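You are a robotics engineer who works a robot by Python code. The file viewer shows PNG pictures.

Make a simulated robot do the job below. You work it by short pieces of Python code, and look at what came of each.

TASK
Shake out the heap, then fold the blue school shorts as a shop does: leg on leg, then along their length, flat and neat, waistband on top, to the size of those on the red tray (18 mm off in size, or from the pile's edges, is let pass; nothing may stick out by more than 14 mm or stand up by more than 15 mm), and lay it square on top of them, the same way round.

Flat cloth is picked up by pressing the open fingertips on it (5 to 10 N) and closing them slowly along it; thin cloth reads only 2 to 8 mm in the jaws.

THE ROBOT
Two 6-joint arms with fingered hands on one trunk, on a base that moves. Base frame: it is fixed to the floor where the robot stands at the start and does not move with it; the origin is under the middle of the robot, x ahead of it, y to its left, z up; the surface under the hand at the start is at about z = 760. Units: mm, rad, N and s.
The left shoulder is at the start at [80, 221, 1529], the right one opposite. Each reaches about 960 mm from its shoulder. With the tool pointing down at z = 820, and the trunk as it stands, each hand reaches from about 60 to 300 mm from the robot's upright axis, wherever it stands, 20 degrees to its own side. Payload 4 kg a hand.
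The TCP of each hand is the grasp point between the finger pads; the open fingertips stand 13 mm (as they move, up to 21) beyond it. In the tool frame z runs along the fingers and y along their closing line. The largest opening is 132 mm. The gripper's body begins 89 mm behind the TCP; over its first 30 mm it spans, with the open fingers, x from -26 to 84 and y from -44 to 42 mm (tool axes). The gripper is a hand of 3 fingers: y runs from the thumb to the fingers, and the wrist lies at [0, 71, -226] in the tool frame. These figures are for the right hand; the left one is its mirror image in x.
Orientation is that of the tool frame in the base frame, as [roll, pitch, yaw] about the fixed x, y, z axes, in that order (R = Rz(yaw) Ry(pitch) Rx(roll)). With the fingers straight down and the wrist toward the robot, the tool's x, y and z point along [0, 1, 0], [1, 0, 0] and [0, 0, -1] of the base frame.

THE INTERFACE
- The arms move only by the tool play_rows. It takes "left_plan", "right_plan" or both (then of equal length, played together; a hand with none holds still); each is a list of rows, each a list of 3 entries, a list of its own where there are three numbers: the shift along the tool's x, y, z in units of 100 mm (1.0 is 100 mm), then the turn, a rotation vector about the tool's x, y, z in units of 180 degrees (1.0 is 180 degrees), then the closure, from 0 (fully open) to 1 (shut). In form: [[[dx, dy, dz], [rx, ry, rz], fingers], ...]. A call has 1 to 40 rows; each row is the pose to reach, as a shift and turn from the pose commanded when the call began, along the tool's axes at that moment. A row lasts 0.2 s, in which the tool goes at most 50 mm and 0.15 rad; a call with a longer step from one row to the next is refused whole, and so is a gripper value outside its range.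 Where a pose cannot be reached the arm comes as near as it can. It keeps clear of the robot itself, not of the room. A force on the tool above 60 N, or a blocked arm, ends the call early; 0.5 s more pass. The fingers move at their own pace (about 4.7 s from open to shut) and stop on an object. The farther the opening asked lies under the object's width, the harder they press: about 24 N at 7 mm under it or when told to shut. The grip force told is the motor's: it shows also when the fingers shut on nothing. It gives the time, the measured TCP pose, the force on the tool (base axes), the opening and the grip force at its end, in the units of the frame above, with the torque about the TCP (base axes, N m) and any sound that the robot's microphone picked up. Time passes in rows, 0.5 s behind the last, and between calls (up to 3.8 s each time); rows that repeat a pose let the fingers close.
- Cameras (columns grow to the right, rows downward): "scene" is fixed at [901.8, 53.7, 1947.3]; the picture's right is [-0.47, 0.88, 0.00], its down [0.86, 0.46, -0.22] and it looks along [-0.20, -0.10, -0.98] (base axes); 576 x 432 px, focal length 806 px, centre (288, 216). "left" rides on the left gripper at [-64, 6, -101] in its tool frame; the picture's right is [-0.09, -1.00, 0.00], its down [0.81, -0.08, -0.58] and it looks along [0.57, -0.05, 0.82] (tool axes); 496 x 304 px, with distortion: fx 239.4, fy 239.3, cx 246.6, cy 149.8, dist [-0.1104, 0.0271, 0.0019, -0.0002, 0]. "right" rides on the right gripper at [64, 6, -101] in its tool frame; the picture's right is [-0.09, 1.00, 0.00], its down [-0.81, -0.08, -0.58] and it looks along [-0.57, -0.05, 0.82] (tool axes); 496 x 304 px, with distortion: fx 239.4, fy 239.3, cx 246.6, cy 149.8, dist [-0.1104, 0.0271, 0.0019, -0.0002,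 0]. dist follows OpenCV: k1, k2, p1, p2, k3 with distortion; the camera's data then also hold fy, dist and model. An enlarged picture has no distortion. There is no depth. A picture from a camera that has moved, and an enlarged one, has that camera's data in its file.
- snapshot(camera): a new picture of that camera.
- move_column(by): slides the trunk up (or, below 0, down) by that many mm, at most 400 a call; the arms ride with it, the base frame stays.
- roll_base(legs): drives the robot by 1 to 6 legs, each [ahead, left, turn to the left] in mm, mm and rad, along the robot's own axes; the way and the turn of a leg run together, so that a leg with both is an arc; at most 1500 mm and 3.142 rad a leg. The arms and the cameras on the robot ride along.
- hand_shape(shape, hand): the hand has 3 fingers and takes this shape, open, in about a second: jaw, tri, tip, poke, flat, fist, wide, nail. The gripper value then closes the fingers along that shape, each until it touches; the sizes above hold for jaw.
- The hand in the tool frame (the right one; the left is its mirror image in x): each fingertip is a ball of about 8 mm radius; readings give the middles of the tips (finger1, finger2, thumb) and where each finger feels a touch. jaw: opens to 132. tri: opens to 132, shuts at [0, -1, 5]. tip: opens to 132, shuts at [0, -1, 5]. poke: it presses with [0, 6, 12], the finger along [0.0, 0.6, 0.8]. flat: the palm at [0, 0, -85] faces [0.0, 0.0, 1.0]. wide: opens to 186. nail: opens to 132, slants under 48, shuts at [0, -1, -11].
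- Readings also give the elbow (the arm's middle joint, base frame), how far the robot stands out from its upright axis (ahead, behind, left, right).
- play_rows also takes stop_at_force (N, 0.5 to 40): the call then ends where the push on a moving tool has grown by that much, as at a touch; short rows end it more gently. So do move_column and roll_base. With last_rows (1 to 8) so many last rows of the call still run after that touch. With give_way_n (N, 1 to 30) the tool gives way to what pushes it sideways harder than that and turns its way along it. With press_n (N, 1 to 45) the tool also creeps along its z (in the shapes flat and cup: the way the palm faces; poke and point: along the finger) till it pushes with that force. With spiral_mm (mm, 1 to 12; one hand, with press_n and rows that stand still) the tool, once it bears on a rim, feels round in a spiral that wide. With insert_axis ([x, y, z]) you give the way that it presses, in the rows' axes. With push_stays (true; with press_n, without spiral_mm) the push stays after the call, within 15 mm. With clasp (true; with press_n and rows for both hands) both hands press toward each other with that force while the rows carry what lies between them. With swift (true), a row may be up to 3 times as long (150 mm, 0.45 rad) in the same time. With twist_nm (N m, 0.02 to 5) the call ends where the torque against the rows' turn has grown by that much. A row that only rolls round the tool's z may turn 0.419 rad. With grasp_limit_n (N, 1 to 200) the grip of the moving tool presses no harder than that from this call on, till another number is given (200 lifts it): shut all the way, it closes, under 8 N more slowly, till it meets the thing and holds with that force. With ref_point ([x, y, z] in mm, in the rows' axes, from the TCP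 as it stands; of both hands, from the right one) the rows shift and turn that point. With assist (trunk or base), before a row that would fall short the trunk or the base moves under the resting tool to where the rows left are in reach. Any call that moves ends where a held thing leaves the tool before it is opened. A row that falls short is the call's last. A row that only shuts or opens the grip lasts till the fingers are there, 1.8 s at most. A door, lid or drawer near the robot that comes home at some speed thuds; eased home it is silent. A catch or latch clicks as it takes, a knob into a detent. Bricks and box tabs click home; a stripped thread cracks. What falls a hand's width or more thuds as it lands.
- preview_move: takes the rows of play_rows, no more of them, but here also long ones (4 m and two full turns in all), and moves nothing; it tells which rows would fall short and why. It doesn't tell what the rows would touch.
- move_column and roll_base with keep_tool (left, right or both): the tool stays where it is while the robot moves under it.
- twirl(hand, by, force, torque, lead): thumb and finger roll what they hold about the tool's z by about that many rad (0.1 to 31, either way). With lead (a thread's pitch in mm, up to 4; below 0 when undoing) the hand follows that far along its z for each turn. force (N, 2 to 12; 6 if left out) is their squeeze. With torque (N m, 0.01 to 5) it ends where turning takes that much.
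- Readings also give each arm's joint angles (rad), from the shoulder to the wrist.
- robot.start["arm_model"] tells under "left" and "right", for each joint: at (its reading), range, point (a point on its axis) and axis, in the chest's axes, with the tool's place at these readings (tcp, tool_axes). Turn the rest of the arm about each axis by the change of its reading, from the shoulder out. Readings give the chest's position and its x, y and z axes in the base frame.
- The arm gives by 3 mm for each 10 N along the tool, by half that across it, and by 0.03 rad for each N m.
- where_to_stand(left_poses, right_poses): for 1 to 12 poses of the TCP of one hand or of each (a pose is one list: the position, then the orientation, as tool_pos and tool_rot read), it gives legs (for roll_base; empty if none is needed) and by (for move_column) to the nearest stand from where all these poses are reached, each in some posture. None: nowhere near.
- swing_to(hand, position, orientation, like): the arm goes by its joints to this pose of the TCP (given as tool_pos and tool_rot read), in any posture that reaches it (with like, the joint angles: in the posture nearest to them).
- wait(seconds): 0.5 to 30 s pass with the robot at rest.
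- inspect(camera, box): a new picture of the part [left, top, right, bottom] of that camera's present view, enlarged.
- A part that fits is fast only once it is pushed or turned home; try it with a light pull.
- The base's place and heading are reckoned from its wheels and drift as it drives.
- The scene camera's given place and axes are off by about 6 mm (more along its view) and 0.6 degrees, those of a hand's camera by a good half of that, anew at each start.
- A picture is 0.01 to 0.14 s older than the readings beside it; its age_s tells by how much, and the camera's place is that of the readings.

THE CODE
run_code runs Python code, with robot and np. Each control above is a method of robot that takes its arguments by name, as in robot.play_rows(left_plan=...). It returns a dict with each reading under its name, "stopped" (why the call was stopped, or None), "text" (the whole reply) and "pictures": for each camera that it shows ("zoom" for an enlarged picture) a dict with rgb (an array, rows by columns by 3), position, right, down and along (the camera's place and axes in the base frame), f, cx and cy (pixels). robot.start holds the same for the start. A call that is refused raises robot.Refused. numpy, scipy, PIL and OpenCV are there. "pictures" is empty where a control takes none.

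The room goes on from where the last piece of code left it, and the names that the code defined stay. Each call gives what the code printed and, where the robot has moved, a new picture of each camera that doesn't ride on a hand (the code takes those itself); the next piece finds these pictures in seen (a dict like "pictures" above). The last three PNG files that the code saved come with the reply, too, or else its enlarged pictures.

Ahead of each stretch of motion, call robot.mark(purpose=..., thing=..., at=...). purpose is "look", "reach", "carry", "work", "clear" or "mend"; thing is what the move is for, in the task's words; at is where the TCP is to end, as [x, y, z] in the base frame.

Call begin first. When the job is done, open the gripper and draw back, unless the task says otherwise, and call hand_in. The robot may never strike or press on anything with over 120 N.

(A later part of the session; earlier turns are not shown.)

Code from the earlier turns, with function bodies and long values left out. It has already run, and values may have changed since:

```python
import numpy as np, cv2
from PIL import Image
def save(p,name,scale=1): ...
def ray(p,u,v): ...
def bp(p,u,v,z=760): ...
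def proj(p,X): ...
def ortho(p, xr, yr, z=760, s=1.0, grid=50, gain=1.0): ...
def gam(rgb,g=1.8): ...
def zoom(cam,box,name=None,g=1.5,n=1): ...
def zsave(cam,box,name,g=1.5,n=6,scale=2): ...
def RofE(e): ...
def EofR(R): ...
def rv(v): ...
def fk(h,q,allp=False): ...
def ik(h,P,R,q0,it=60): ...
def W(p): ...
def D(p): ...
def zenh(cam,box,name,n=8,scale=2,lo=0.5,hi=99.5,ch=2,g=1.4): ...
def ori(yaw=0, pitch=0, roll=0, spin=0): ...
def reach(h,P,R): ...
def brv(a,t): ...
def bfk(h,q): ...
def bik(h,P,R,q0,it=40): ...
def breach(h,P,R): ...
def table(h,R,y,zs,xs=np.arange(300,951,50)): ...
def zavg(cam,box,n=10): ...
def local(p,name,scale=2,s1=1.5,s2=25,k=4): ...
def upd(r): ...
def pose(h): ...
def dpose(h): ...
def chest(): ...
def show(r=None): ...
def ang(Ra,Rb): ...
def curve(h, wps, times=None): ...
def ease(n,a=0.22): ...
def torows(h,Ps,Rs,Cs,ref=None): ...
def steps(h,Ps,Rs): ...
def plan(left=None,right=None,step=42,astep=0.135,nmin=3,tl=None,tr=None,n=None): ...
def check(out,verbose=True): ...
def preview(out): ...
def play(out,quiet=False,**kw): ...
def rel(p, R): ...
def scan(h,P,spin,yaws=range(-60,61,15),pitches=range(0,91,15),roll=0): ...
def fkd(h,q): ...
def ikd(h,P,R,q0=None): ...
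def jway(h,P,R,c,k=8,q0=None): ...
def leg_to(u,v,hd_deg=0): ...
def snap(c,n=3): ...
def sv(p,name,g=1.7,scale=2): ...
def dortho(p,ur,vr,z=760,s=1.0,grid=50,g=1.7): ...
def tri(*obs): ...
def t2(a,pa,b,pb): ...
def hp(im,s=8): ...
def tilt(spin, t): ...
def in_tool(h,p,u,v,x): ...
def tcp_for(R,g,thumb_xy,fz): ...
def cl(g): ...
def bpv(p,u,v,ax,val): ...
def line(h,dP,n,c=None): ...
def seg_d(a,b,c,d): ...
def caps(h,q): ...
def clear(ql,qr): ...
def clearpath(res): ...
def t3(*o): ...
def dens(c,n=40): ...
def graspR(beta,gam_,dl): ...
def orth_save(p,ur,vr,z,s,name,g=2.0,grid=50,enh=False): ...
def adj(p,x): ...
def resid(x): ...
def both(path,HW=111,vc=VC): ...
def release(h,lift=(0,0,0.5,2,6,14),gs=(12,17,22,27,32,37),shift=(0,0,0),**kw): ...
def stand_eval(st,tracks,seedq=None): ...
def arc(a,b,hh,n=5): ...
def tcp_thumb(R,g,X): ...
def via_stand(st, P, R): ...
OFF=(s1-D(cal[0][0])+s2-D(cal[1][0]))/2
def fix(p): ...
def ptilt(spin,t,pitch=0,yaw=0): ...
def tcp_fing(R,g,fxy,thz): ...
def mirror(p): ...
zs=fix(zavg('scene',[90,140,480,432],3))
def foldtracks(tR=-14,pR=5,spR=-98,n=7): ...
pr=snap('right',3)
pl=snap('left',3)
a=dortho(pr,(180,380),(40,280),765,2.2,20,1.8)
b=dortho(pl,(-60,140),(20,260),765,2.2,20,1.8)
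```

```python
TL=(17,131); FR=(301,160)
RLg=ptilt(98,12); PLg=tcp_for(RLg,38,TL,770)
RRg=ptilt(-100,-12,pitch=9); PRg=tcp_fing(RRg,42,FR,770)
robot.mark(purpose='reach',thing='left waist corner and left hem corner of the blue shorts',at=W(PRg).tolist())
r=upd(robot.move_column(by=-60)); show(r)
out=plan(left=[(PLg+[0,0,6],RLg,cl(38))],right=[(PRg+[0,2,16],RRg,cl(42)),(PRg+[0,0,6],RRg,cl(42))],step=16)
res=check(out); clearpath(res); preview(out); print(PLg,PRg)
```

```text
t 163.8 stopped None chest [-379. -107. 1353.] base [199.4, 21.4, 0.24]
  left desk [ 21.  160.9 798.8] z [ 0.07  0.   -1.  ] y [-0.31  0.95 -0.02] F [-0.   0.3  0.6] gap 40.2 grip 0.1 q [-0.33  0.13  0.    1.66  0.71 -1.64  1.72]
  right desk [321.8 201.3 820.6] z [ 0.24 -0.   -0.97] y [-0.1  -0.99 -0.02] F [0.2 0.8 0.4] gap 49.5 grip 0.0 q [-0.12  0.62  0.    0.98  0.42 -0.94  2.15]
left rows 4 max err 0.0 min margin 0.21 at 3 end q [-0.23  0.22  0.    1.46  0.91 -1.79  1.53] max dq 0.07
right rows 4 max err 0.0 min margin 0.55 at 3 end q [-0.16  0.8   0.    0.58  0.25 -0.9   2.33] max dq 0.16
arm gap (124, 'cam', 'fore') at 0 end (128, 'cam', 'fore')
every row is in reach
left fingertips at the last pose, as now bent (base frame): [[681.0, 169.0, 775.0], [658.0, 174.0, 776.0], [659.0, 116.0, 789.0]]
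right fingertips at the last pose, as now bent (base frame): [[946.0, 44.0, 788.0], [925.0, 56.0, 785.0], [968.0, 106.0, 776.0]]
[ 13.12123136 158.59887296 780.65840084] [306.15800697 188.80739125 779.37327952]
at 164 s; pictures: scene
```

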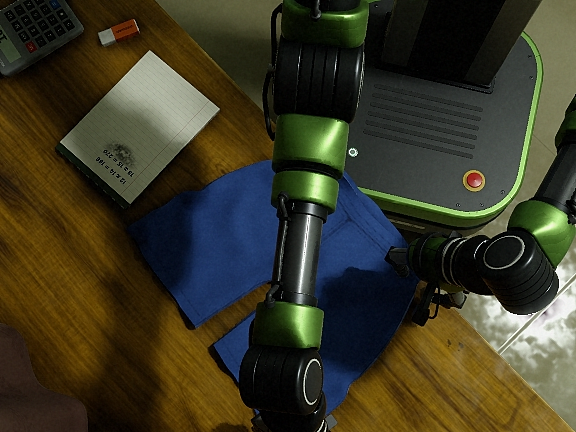

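```python
out=plan(left=[(PLg+[0,0,8],RLg,cl(38)),(PLg,RLg,cl(38))],right=[(PRg+[0,2,18],RRg,cl(42)),(PRg,RRg,cl(42))],step=14)
r=play(out)
for h in ('left','right'):
    print({k:v for k,v in r.items() if k.startswith(h) and ('tip' in k or 'touch' in k)})
pr=snap('right',2); pl=snap('left',2)
sv(pr,'r.png',1.8); sv(pl,'l.png',1.8)
```

```text
t 165.6 stopped None chest [-379. -107. 1353.] base [199.4, 21.4, 0.24]
  left desk [ 13.1 158.3 780.3] z [ 0.03 -0.2  -0.98] y [-0.14  0.97 -0.21] F [-0.8  0.4  0.5] gap 37.4 grip 0.0 q [-0.24  0.2   0.    1.46  0.91 -1.78  1.52]
  right desk [306.3 189.8 779.9] z [ 0.12 -0.2  -0.97] y [-0.2  -0.96  0.18] F [1.9 1.  2.7] gap 43.3 grip 0.0 q [-0.16  0.78  0.    0.61  0.25 -0.9   2.34]
   right_touch [None, None, [-5.1, -31.8, 13.9]]
   left joints allow a turn about the tool's z of [0.349, -1.396]
   right joints allow a turn about the tool's z of [0.349, -0.175]
{'left_fingertips': [[-12.0, 26.5, 5.9], [12.0, 26.6, 5.4], [-0.4, -27.3, 3.3]]}
{'right_fingertips': [[13.0, 28.8, 4.7], [-12.3, 28.6, 5.0], [0.5, -29.8, 4.2]], 'right_touch': [None, None, [-5.1, -31.8, 13.9]]}
at 166 s; pictures: scene, r.png, l.png
```

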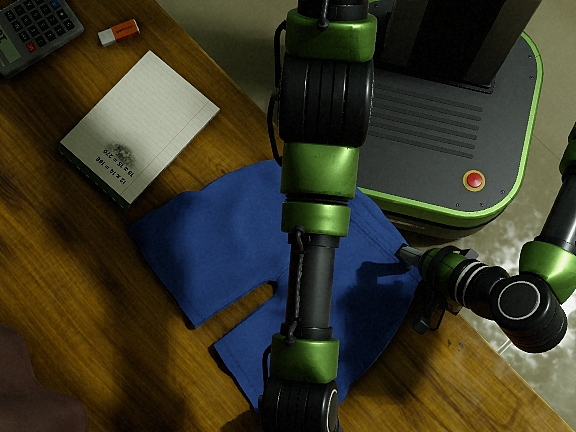

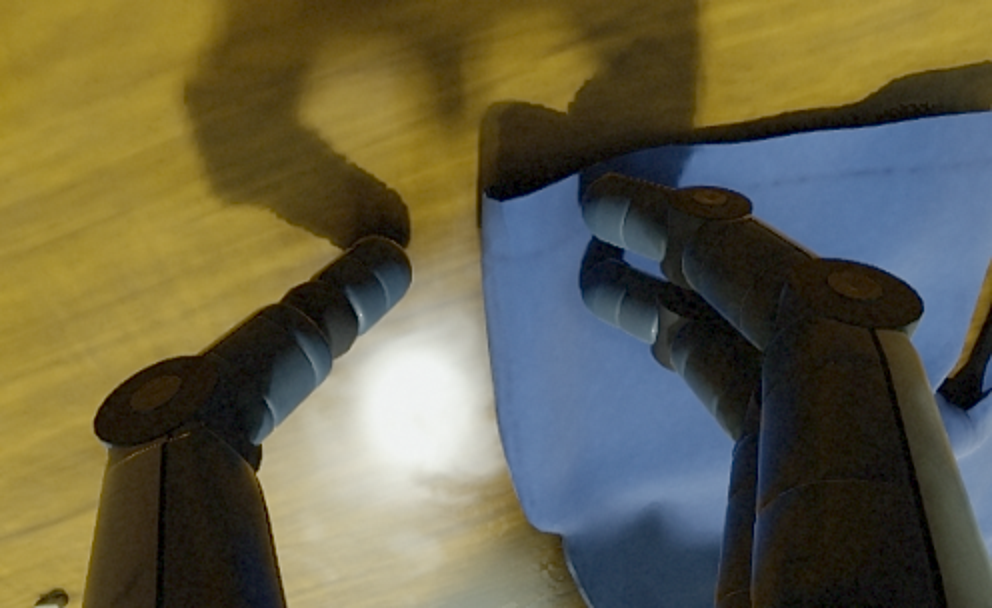

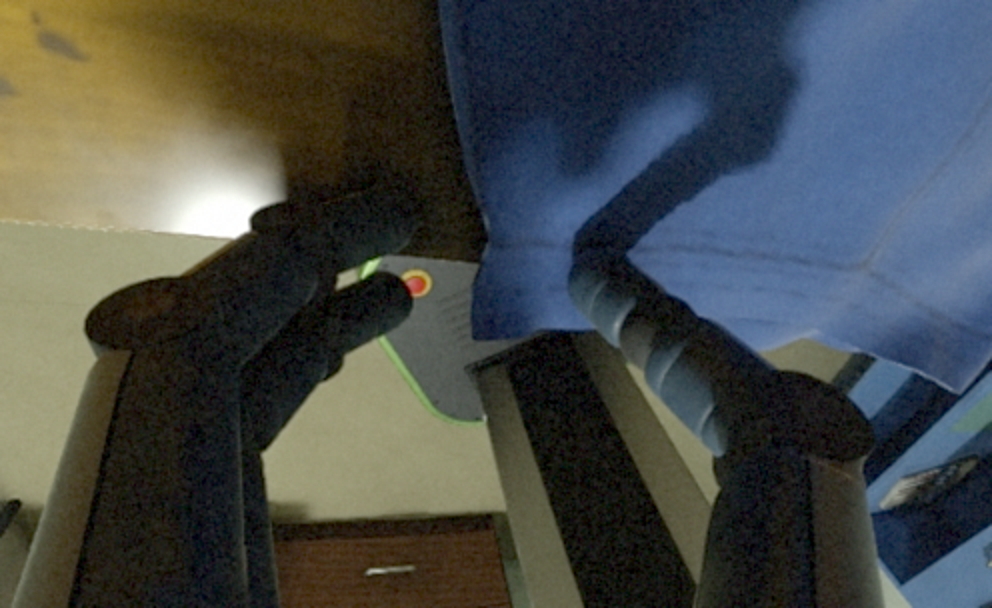

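```python
n=11
gl=np.linspace(38,0,n+1)[1:]; gr=np.linspace(42,0,n+1)[1:]
tl_=np.interp(np.arange(1,n+1),[0,3,n],[12,9,7]); tr_=np.interp(np.arange(1,n+1),[0,3,n],[-12,-9.5,-7])
RL=[ptilt(98,t) for t in tl_]; RR=[ptilt(-100,t,pitch=9) for t in tr_]
PL=[tcp_for(R,max(g,7),TL,769.7) for R,g in zip(RL,gl)]; PR=[tcp_fing(R,max(g,7),FR,771) for R,g in zip(RR,gr)]
out={'left':(np.array(PL+PL[-1:]),np.array(RL+RL[-1:]),np.array([cl(g) for g in gl]+[1.0])),'right':(np.array(PR+PR[-1:]),np.array(RR+RR[-1:]),np.array([cl(g) for g in gr]+[1.0]))}
res=check(out); clearpath(res)
robot.mark(purpose='reach',thing='left waist corner and left hem corner of the blue shorts (pinch)',at=W(PR[-1]).tolist())
r=play(out)
pr=snap('right',2); pl=snap('left',2)
sv(pr,'r.png',1.8); sv(pl,'l.png',1.8)
```

```text
left rows 12 max err 0.0 min margin 0.23 at 0 end q [-0.31  0.2   0.    1.48  0.83 -1.74  1.56] max dq 0.02
right rows 12 max err 0.0 min margin 0.56 at 0 end q [-0.12  0.65  0.    0.81  0.34 -0.93  2.27] max dq 0.04
arm gap (116, 'cam', 'fore') at 10 end (116, 'cam', 'fore')
t 168.6 stopped None chest [-379. -107. 1353.] base [199.4, 21.4, 0.24]
  left desk [ 15.5 143.4 776. ] z [ 0.02 -0.12 -0.99] y [-0.13  0.98 -0.12] F [-0.4  0.6  0.2] gap 11.3 grip 23.7 q [-0.31  0.19  0.    1.5   0.83 -1.74  1.56]
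  right desk [302.2 171.3 775.6] z [ 0.14 -0.12 -0.98] y [-0.19 -0.98  0.1 ] F [1.2 0.6 1.4] gap 7.8 grip 24.2 q [-0.12  0.63  0.    0.86  0.33 -0.95  2.28]
   left joints allow a turn about the tool's z of [0.349, -1.396]
   right joints allow a turn about the tool's z of [0.524, -0.698]
at 169 s; pictures: scene, r.png, l.png
```

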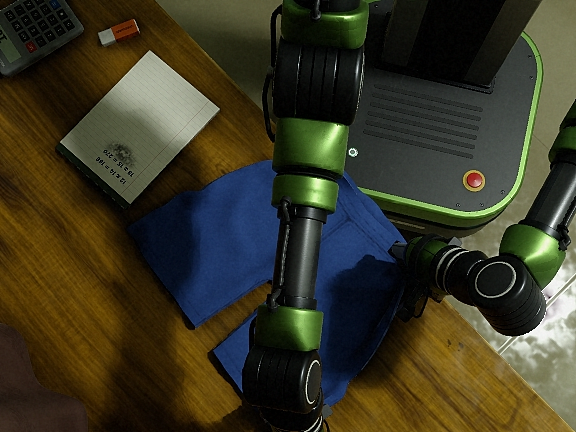

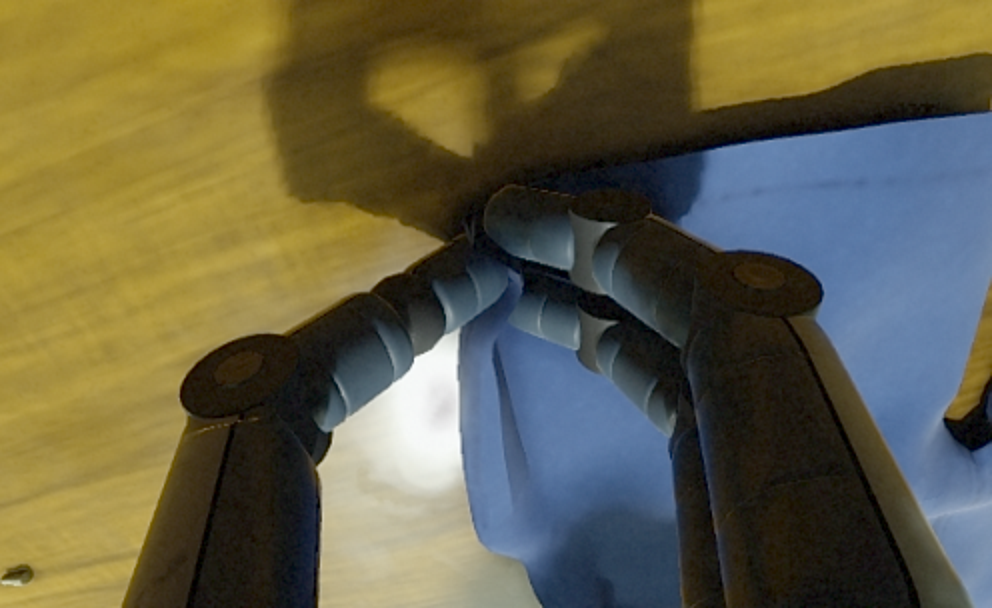

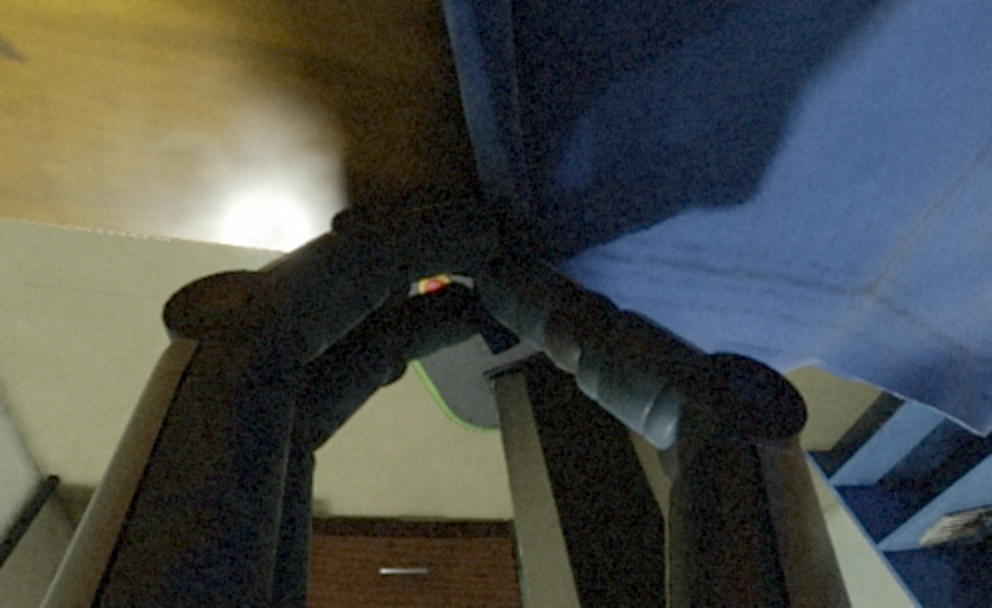

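```python
a=dpose('left')[0]; c=dpose('right')[0]
b=np.r_[mirror(a),790]; d=np.r_[mirror(c),790]; print(a,b,c,d)
for tL in (-10,-20,-30):
  for tR in (20,30,40):
    for spL,pL,spR,pR in ((88,0,-90,9),(88,10,-90,9),(88,-8,-90,15),(88,0,-90,0)):
        tr={'left':([b],[ptilt(spL,tL,pitch=pL)]),'right':([d],[ptilt(spR,tR,pitch=pR)])}
        print(tL,tR,(spL,pL,spR,pR),stand_eval((-379,-107,33,1353),tr))
```

```text
[ 15.53963896 143.37796072 776.        ] [ -3.90643017 -98.31394648 790.        ] [302.17982076 171.30941576 775.6       ] [ 274.58077411 -171.71447138  790.        ]
-10 20 (88, 0, -90, 9) (np.float64(0.36), np.float64(0.17), 77)
-10 20 (88, 10, -90, 9) (np.float64(0.36), np.float64(0.15), 71)
-10 20 (88, -8, -90, 15) (np.float64(0.37), np.float64(0.12), 81)
-10 20 (88, 0, -90, 0) (np.float64(0.3), np.float64(0.25), 75)
-10 30 (88, 0, -90, 9) (np.float64(0.3), np.float64(0.21), 86)
-10 30 (88, 10, -90, 9) (np.float64(0.3), np.float64(0.15), 77)
-10 30 (88, -8, -90, 15) (np.float64(0.33), np.float64(0.16), 91)
-10 30 (88, 0, -90, 0) (np.float64(0.27), np.float64(0.25), 83)
-10 40 (88, 0, -90, 9) (np.float64(0.23), np.float64(0.25), 91)
-10 40 (88, 10, -90, 9) (np.float64(0.23), np.float64(0.15), 84)
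-10 40 (88, -8, -90, 15) (np.float64(0.24), np.float64(0.22), 101)
-10 40 (88, 0, -90, 0) (np.float64(0.22), np.float64(0.25), 91)
-20 20 (88, 0, -90, 9) (np.float64(0.36), np.float64(0.17), 49)
-20 20 (88, 10, -90, 9) (np.float64(0.36), np.float64(0.17), 44)
-20 20 (88, -8, -90, 15) (np.float64(0.34), np.float64(0.12), 53)
-20 20 (88, 0, -90, 0) (np.float64(0.3), np.float64(0.25), 49)
-20 30 (88, 0, -90, 9) (np.float64(0.3), np.float64(0.21), 60)
-20 30 (88, 10, -90, 9) (np.float64(0.3), np.float64(0.19), 50)
-20 30 (88, -8, -90, 15) (np.float64(0.33), np.float64(0.16), 65)
-20 30 (88, 0, -90, 0) (np.float64(0.27), np.float64(0.28), 56)
-20 40 (88, 0, -90, 9) (np.float64(0.23), np.float64(0.26), 65)
-20 40 (88, 10, -90, 9) (np.float64(0.23), np.float64(0.19), 57)
-20 40 (88, -8, -90, 15) (np.float64(0.24), np.float64(0.22), 74)
-20 40 (88, 0, -90, 0) (np.float64(0.22), np.float64(0.29), 64)
-30 20 (88, 0, -90, 9) (np.float64(0.36), np.float64(0.17), 20)
-30 20 (88, 10, -90, 9) (np.float64(0.36), np.float64(0.17), 11)
-30 20 (88, -8, -90, 15) (np.float64(0.32), np.float64(0.12), 25)
-30 20 (88, 0, -90, 0) (np.float64(0.3), np.float64(0.25), 18)
-30 30 (88, 0, -90, 9) (np.float64(0.3), np.float64(0.21), 31)
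-30 30 (88, 10, -90, 9) (np.float64(0.3), np.float64(0.21), 15)
-30 30 (88, -8, -90, 15) (np.float64(0.32), np.float64(0.16), 37)
-30 30 (88, 0, -90, 0) (np.float64(0.27), np.float64(0.28), 23)
-30 40 (88, 0, -90, 9) (np.float64(0.23), np.float64(0.26), 33)
-30 40 (88, 10, -90, 9) (np.float64(0.23), np.float64(0.25), 20)
-30 40 (88, -8, -90, 15) (np.float64(0.24), np.float64(0.22), 47)
-30 40 (88, 0, -90, 0) (np.float64(0.22), np.float64(0.32), 29)
at 169 s; pictures: none, as the robot has not moved
```

```python
def arcp(a,b,k,th):
    R=np.linalg.norm((a-b)[:2])/2; return a+(b-a)*(1-np.cos(th))/2+np.array([0,0,k*R*np.sin(th)])
ths=np.radians([25,50,75,100,125,148])
wl=[];wr=[]
for t in ths:
    s=t/ths[-1]
    wl.append((arcp(a,b,0.85,t),ptilt(98-10*s,7-23*s,pitch=-8*s),1.0))
    wr.append((arcp(c,d,0.85,t),ptilt(-100+10*s,-7+39*s,pitch=9+4*s),1.0))
tt=np.r_[0,ths]/ths[-1]
out=plan(left=wl,right=wr,step=30,tl=tt,tr=tt) if False else None
```

```text
at 169 s; pictures: none, as the robot has not moved
```

```python
out=plan(left=wl,right=wr,step=32,tl=ths/ths[-1],tr=ths/ths[-1])
res=check(out); clearpath(res)
pv=robot.preview_move(**{h+'_plan':torows(h,*o) for h,o in out.items()}); print(pv['text'][:300])
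if 'every row is in reach' in pv['text']:
    robot.mark(purpose='work',thing='blue shorts: fold left leg onto right leg',at=W(d).tolist())
    r=play(out)
    zs=fix(zavg('scene',[90,140,480,432],3)); Image.fromarray(dortho(zs,(-60,420),(-280,280),770,1.8,50,2.0)).save('o.png')
    pr=snap('right',2); pl=snap('left',2)
    sv(pr,'r.png',1.8); sv(pl,'l.png',1.8)
```

```text
left rows 19 max err 0.0 min margin 0.07 at 9 end q [-0.97  0.36  0.    1.5   0.46 -1.81  2.08] max dq 0.06
right rows 19 max err 0.0 min margin 0.29 at 18 end q [ 0.74  0.17  0.    1.59  1.28 -1.71  1.48] max dq 0.13
arm gap (79, 'palm', 'fore') at 18 end (79, 'palm', 'fore')
every row is in reach
left fingertips at the last pose, as now bent (base frame): [[585.0, -72.0, 841.0], [563.0, -63.0, 846.0], [569.0, -80.0, 842.0]]
right fingertips at the last pose, as now bent (base frame): [[825.0, -236.0, 863.0], [803.0, -230.0, 856.0], [816.0, -223.0, 868.0]]
t 173.7 stopped None chest [-379. -110. 1353.] base [199.4, 21.4, 0.24]
  left desk [ -2.  -79.8 844.3] z [-0.13  0.27 -0.95] y [0.07 0.96 0.27] F [0.4 0.4 0. ] gap 10.9 grip 23.9 q [-0.97  0.35  0.    1.52  0.46 -1.81  2.08]
  right desk [ 277.1 -145.8  865.2] z [ 0.19  0.53 -0.83] y [ 0.12 -0.85 -0.51] F [-1.6 -0.7 -2.8] gap 7.4 grip 24.3 q [ 0.74  0.16  0.    1.6   1.28 -1.72  1.48]
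   left joints allow a turn about the tool's z of [0.349, -1.047]
   right joints allow a turn about the tool's z of [1.396, -0.524]
at 174 s; pictures: scene, o.png, r.png, l.png
```

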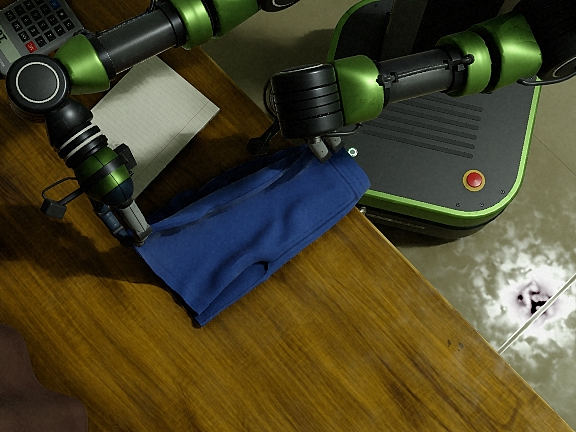

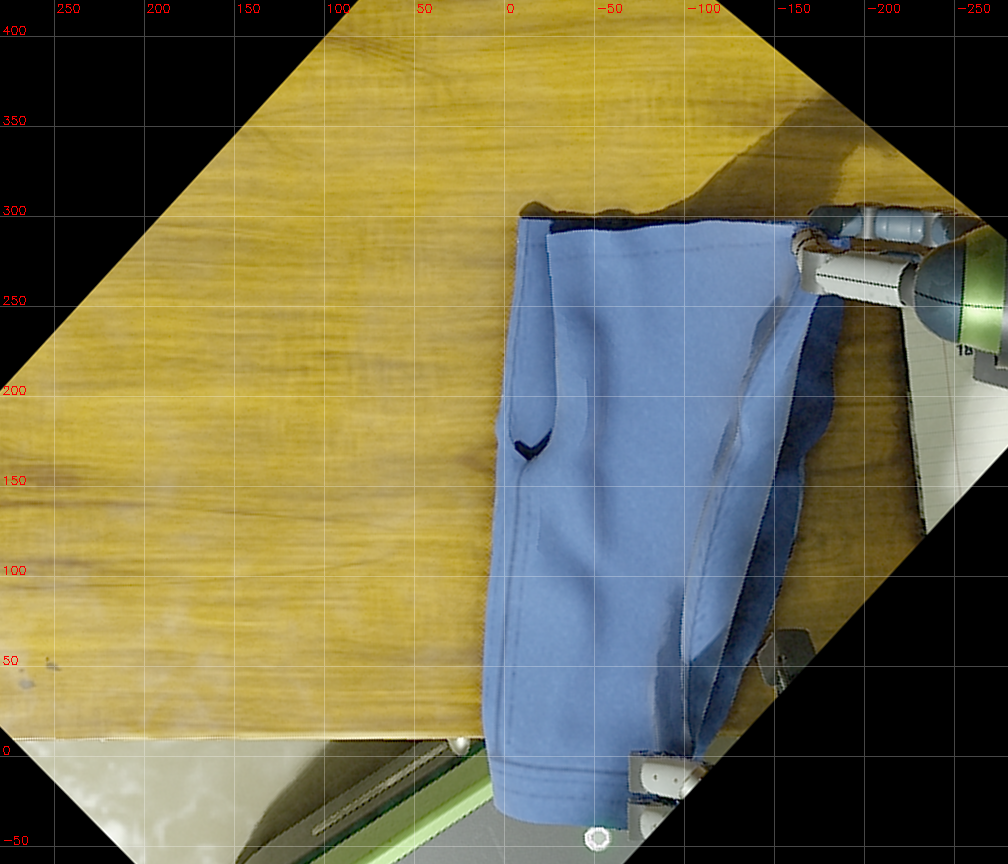

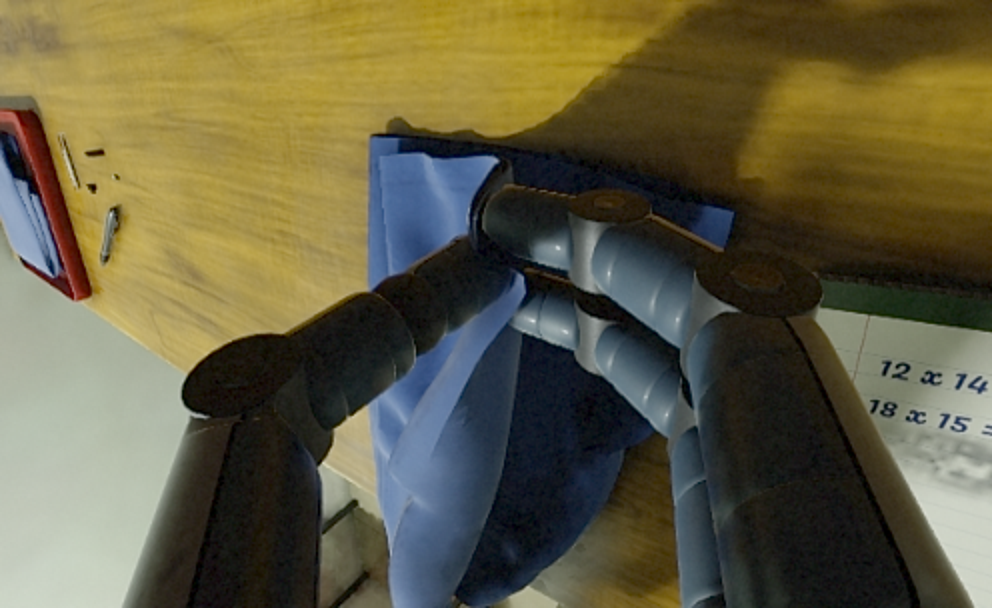

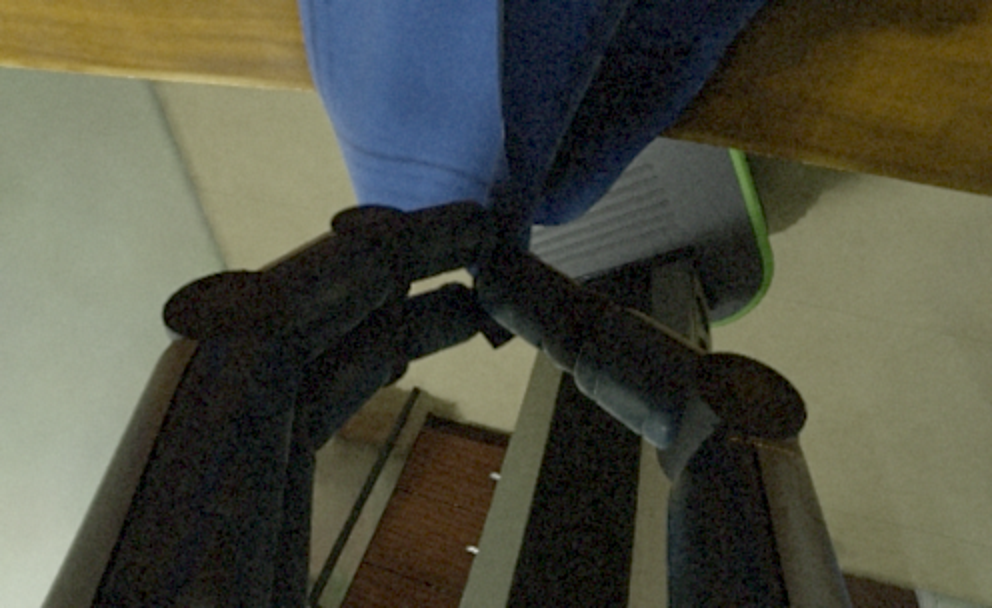

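```python
bL=np.array([-2,-99,793.]); dR=np.array([274,-173,794.])
wl=[(bL+[0,6,24],ptilt(88,-21,pitch=-8),1.0),(bL,ptilt(88,-25,pitch=-8),1.0)]
wr=[(dR+[1,8,32],ptilt(-90,38,pitch=13),1.0),(dR,ptilt(-92,42,pitch=11),1.0)]
out=plan(left=wl,right=wr,step=18,tl=[.55,1],tr=[.55,1])
res=check(out); clearpath(res)
pv=robot.preview_move(**{h+'_plan':torows(h,*o) for h,o in out.items()}); print(pv['text'][:300])
if 'every row is in reach' in pv['text']:
    r=play(out)
    zs=fix(zavg('scene',[90,140,480,432],3)); Image.fromarray(dortho(zs,(-60,380),(-280,120),778,2.2,20,2.0)).save('o.png')
    pr=snap('right',2); pl=snap('left',2)
    sv(pr,'r.png',1.8); sv(pl,'l.png',1.8)
```

```text
left rows 6 max err 0.0 min margin 0.20 at 0 end q [-1.06  0.41  0.    1.28  0.3  -1.68  2.07] max dq 0.05
right rows 6 max err 0.0 min margin 0.25 at 5 end q [ 0.85  0.23  0.    1.19  1.41 -1.76  1.21] max dq 0.08
arm gap (63, 'wrist', 'fore') at 5 end (63, 'wrist', 'fore')
every row is in reach
left fingertips at the last pose, as now bent (base frame): [[580.0, -89.0, 792.0], [557.0, -80.0, 795.0], [563.0, -98.0, 790.0]]
right fingertips at the last pose, as now bent (base frame): [[814.0, -260.0, 790.0], [792.0, -253.0, 785.0], [804.0, -249.0, 797.0]]
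t 175.9 stopped None chest [-379. -110. 1353.] base [199.4, 21.4, 0.24]
  left desk [ -2.9 -98.9 792.6] z [-0.11  0.43 -0.9 ] y [0.09 0.9  0.42] F [0.7 0.5 0.7] gap 10.5 grip 24.1 q [-1.07  0.4   0.    1.29  0.3  -1.69  2.09]
  right desk [ 274.4 -172.7  794.4] z [ 0.16  0.67 -0.73] y [ 0.1  -0.74 -0.66] F [-0.7 -1.  -2.9] gap 7.4 grip 23.8 q [ 0.86  0.22  0.    1.22  1.41 -1.76  1.22]
   left joints allow a turn about the tool's z of [0.698, -0.873]
   right joints allow a turn about the tool's z of [1.571, -0.524]
at 176 s; pictures: scene, o.png, r.png, l.png
```

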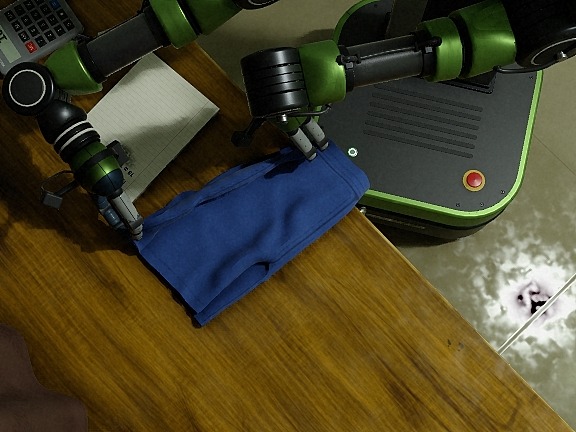

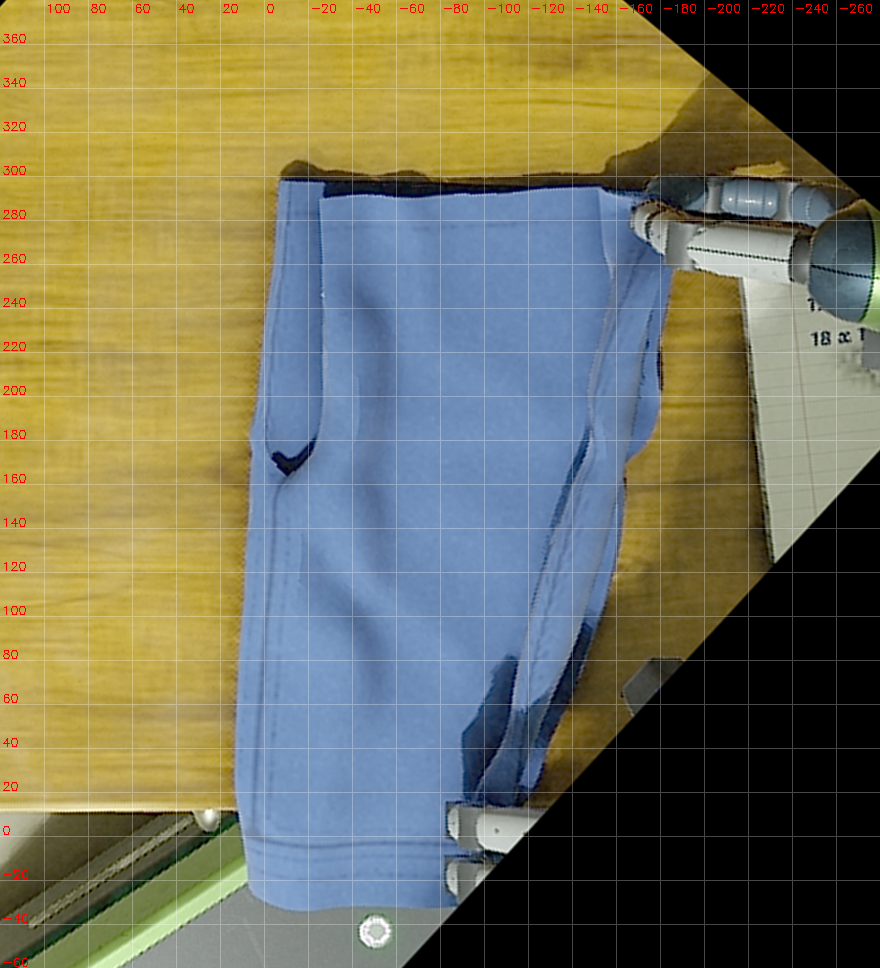

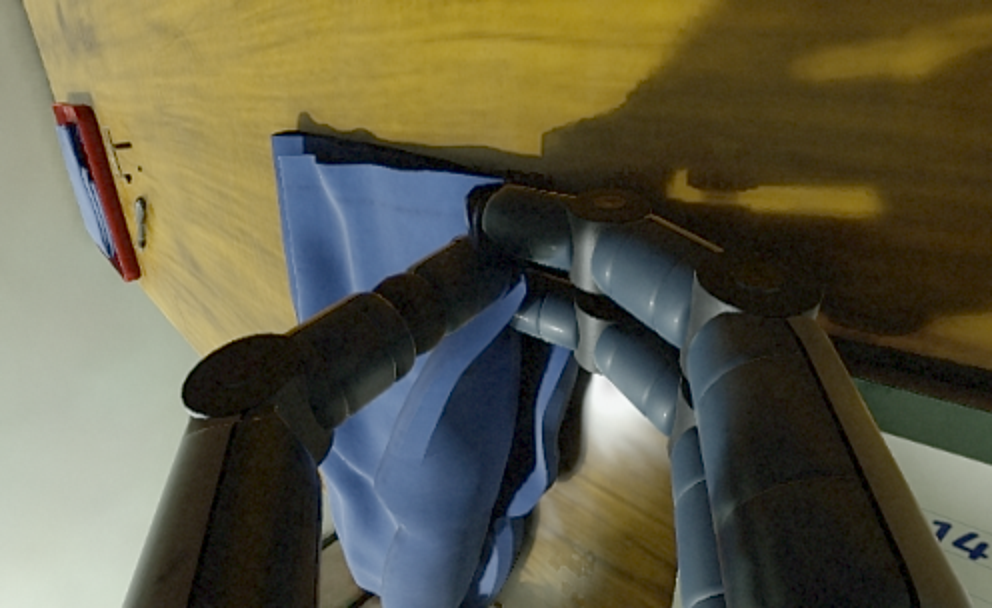

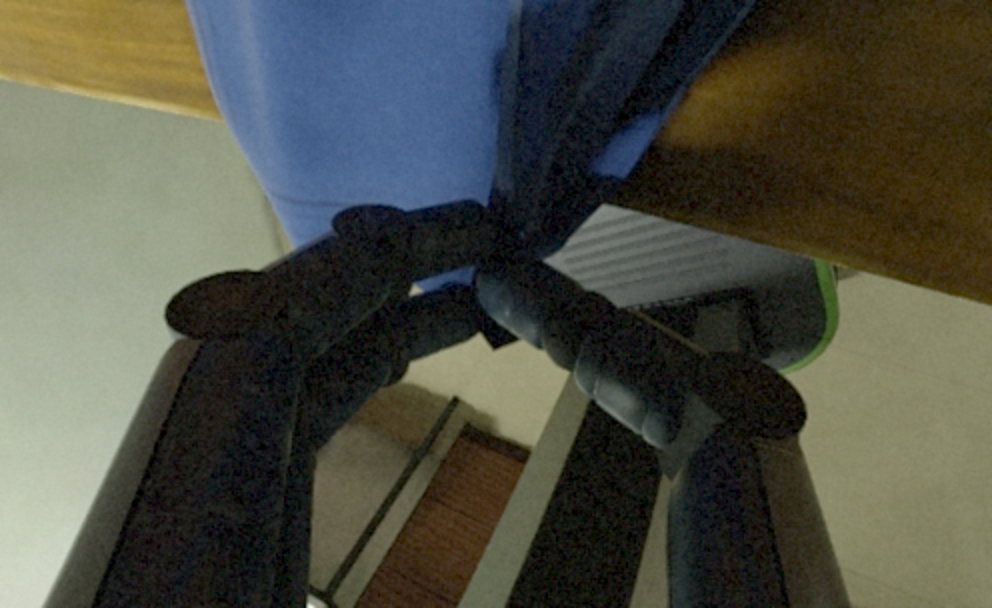

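```python
bL=np.array([2,-88,793.]); dR=np.array([277,-157,794.])
wl=[((0,-75,835),ptilt(89,-17,pitch=-6),1.0),((4,-35,870),ptilt(91,-11,pitch=-3),1.0),((8,2,880),ptilt(93,-8,pitch=0),1.0)]
wr=[((277,-140,850),ptilt(-92,36,pitch=12),1.0),((283,-80,902),ptilt(-93,30,pitch=12),1.0),((290,-12,925),ptilt(-95,26,pitch=12),1.0)]
o1=plan(left=wl,right=wr,step=34,tl=[.33,.67,1],tr=[.33,.67,1])
res=check(o1); clearpath(res)
pv=robot.preview_move(**{h+'_plan':torows(h,*o) for h,o in o1.items()}); print(pv['text'][:300])
if 'every row is in reach' in pv['text']:
    robot.mark(purpose='mend',thing='blue shorts: lay the left leg exactly on the right leg',at=W(dR).tolist())
    r=play(o1)
    zs=fix(zavg('scene',[90,140,480,432],3)); Image.fromarray(dortho(zs,(-60,380),(-280,120),772,2.2,20,2.0)).save('o.png')
    pr=snap('right',2); pl=snap('left',2)
    sv(pr,'r.png',1.8); sv(pl,'l.png',1.8)
```

```text
left rows 10 max err 0.0 min margin 0.17 at 7 end q [-0.75  0.24  0.    1.78  0.57 -1.84  2.  ] max dq 0.09
right rows 10 max err 0.0 min margin 0.26 at 0 end q [ 0.4   0.21  0.    1.76  1.07 -1.42  1.85] max dq 0.12
arm gap (64, 'wrist', 'fore') at 0 end (103, 'palm', 'fore')
every row is in reach
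left fingertips at the last pose, as now bent (base frame): [[622.0, 3.0, 878.0], [600.0, 11.0, 878.0], [607.0, -6.0, 879.0]]
right fingertips at the last pose, as now bent (base frame): [[879.0, -116.0, 923.0], [857.0, -108.0, 917.0], [871.0, -102.0, 927.0]]
t 178.4 stopped None chest [-379. -109. 1353.] base [199.4, 21.4, 0.24]
  left desk [  8.6   2.  879.9] z [-0.01  0.14 -0.99] y [-0.05  0.99  0.14] F [-0.1 -0.6 -0.2] gap 10.5 grip 24.3 q [-0.75  0.23  0.    1.79  0.57 -1.84  2.01]
  right desk [289.4 -12.8 926.3] z [ 0.23  0.44 -0.87] y [ 0.01 -0.89 -0.45] F [-0.3 -1.  -1.7] gap 7.0 grip 24.0 q [ 0.4   0.19  0.    1.78  1.08 -1.42  1.85]
   left joints allow a turn about the tool's z of [0.175, -1.047]
   right joints allow a turn about the tool's z of [1.047, -0.873]
at 178 s; pictures: scene, o.png, r.png, l.png
```

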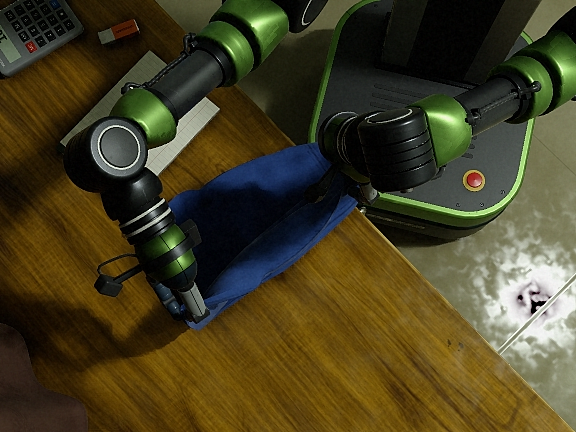

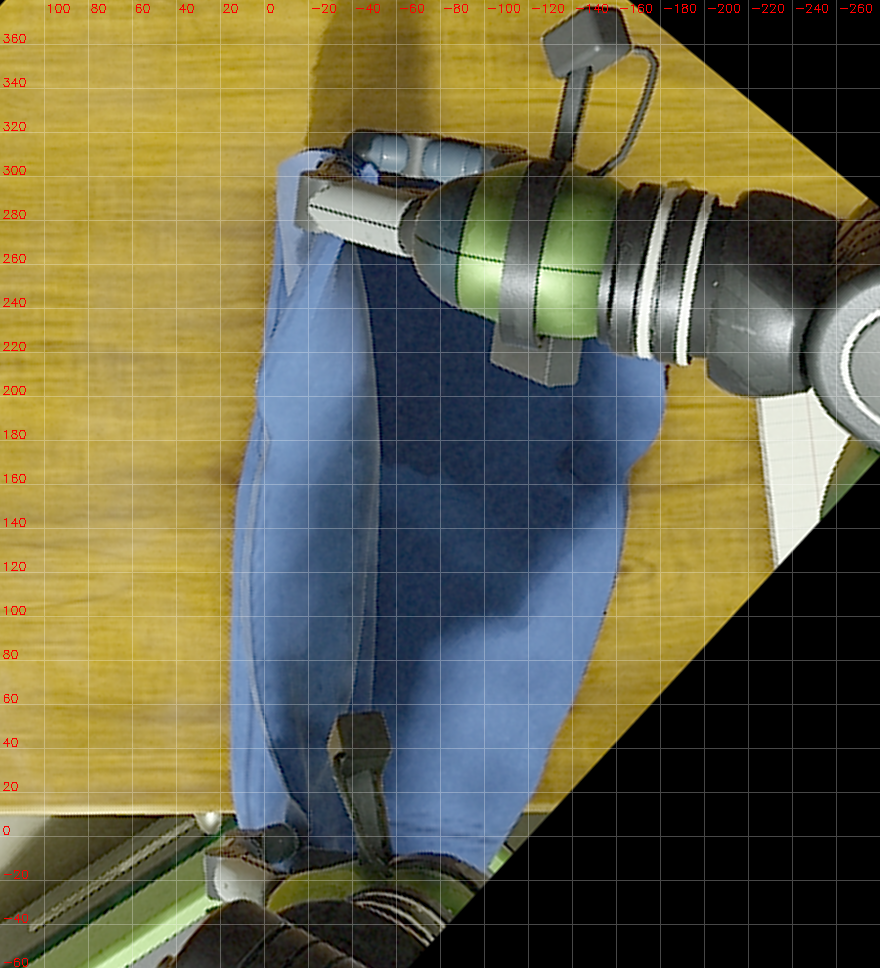

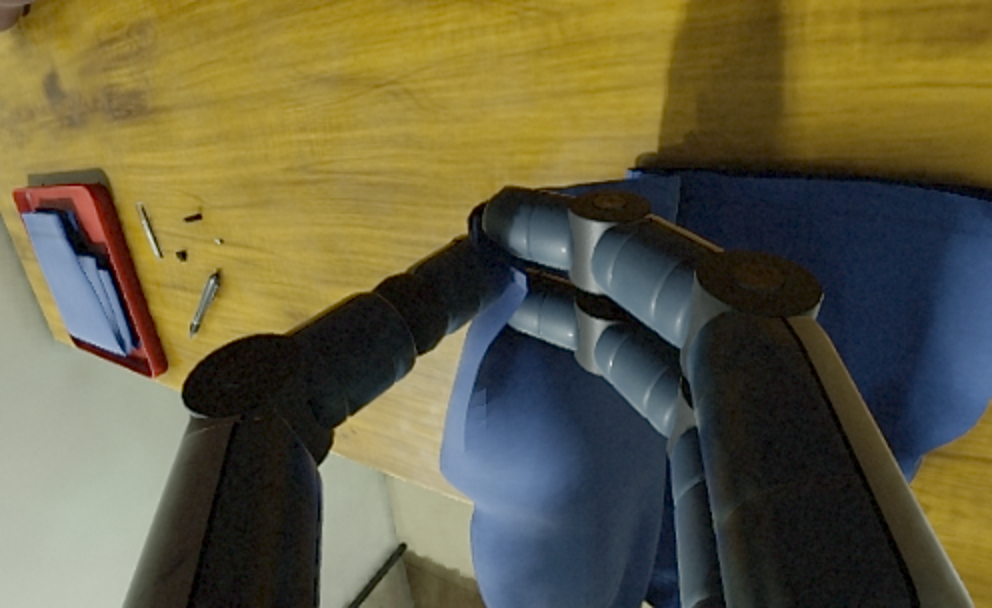

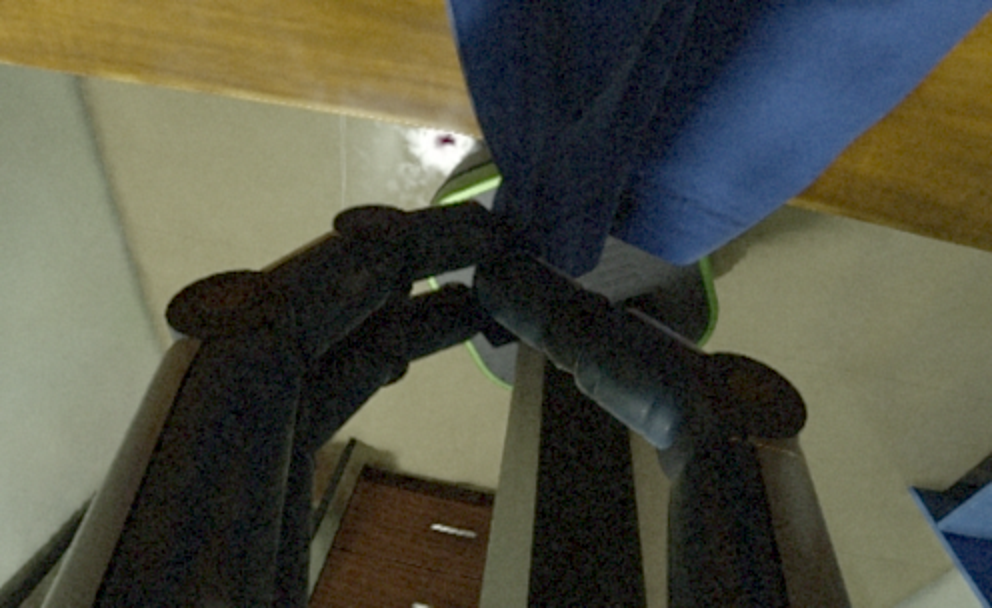

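```python
z=zavg('right',[270,60,390,130],3); sv(z,'r.png',2.4)
print(D(bp(pr,340,90,775)),D(bp(pr,314,85,770)),D(bp(pr,315,91,775)))
```

```text
[291.97317871 -36.91262718 775.        ] [296.0166937   -9.89173633 770.        ] [290.57497434 -12.15591271 775.        ]
at 178 s; pictures: r.png
```

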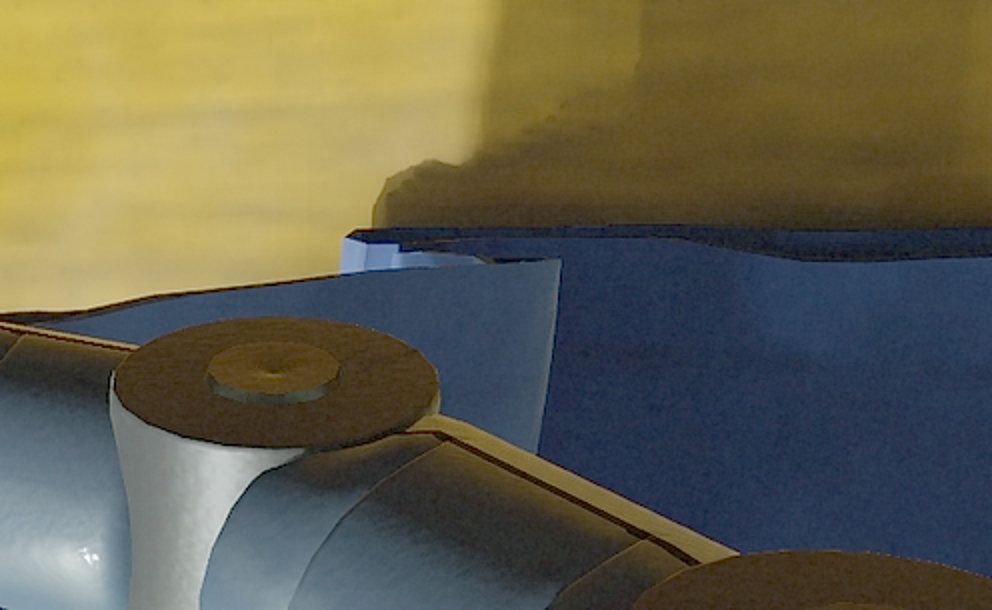

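```python
bL=np.array([2,-89,793.]); dR=np.array([277,-160,794.])
wl=[((6,-35,864),ptilt(91,-14,pitch=-3),1.0),((3,-70,831),ptilt(89,-21,pitch=-6),1.0),(bL,ptilt(88,-26,pitch=-8),1.0)]
wr=[((285,-78,897),ptilt(-94,33,pitch=12),1.0),((280,-132,850),ptilt(-93,40,pitch=12),1.0),(dR,ptilt(-92,45,pitch=11),1.0)]
o1=plan(left=wl,right=wr,step=30,tl=[.36,.69,1],tr=[.36,.69,1])
res=check(o1); clearpath(res)
pv=robot.preview_move(**{h+'_plan':torows(h,*o) for h,o in o1.items()}); print(pv['text'][:300])
if 'every row is in reach' in pv['text']:
    robot.mark(purpose='work',thing='blue shorts: fold left leg onto right leg',at=W(dR).tolist())
    r=play(o1)
    zs=fix(zavg('scene',[90,140,480,432],3)); Image.fromarray(dortho(zs,(-60,380),(-280,120),778,2.2,20,2.0)).save('o.png')
    pr=snap('right',2); pl=snap('left',2)
    sv(pr,'r.png',1.8); sv(pl,'l.png',1.8)
```

```text
left rows 10 max err 0.0 min margin 0.17 at 1 end q [-1.05  0.41  0.    1.27  0.29 -1.69  2.06] max dq 0.08
right rows 10 max err 0.0 min margin 0.25 at 9 end q [ 0.83  0.25  0.    1.13  1.45 -1.76  1.18] max dq 0.12
arm gap (68, 'wrist', 'fore') at 9 end (68, 'wrist', 'fore')
every row is in reach
left fingertips at the last pose, as now bent (base frame): [[587.0, -82.0, 791.0], [565.0, -72.0, 795.0], [571.0, -89.0, 790.0]]
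right fingertips at the last pose, as now bent (base frame): [[821.0, -249.0, 790.0], [799.0, -242.0, 784.0], [810.0, -238.0, 797.0]]
t 181.0 stopped None chest [-379. -110. 1353.] base [199.4, 21.4, 0.24]
  left desk [  1.9 -88.7 792.8] z [-0.11  0.44 -0.89] y [0.09 0.9  0.43] F [-0.   0.3  0.4] gap 10.5 grip 24.4 q [-1.06  0.4   0.    1.29  0.28 -1.7   2.07]
  right desk [ 277.4 -159.9  794.5] z [ 0.16  0.7  -0.69] y [ 0.11 -0.71 -0.7 ] F [-2.  -1.4 -2.6] gap 7.0 grip 23.6 q [ 0.84  0.24  0.    1.16  1.45 -1.76  1.18]
   left joints allow a turn about the tool's z of [0.698, -0.873]
   right joints allow a turn about the tool's z of [1.571, -0.524]
at 181 s; pictures: scene, o.png, r.png, l.png
```

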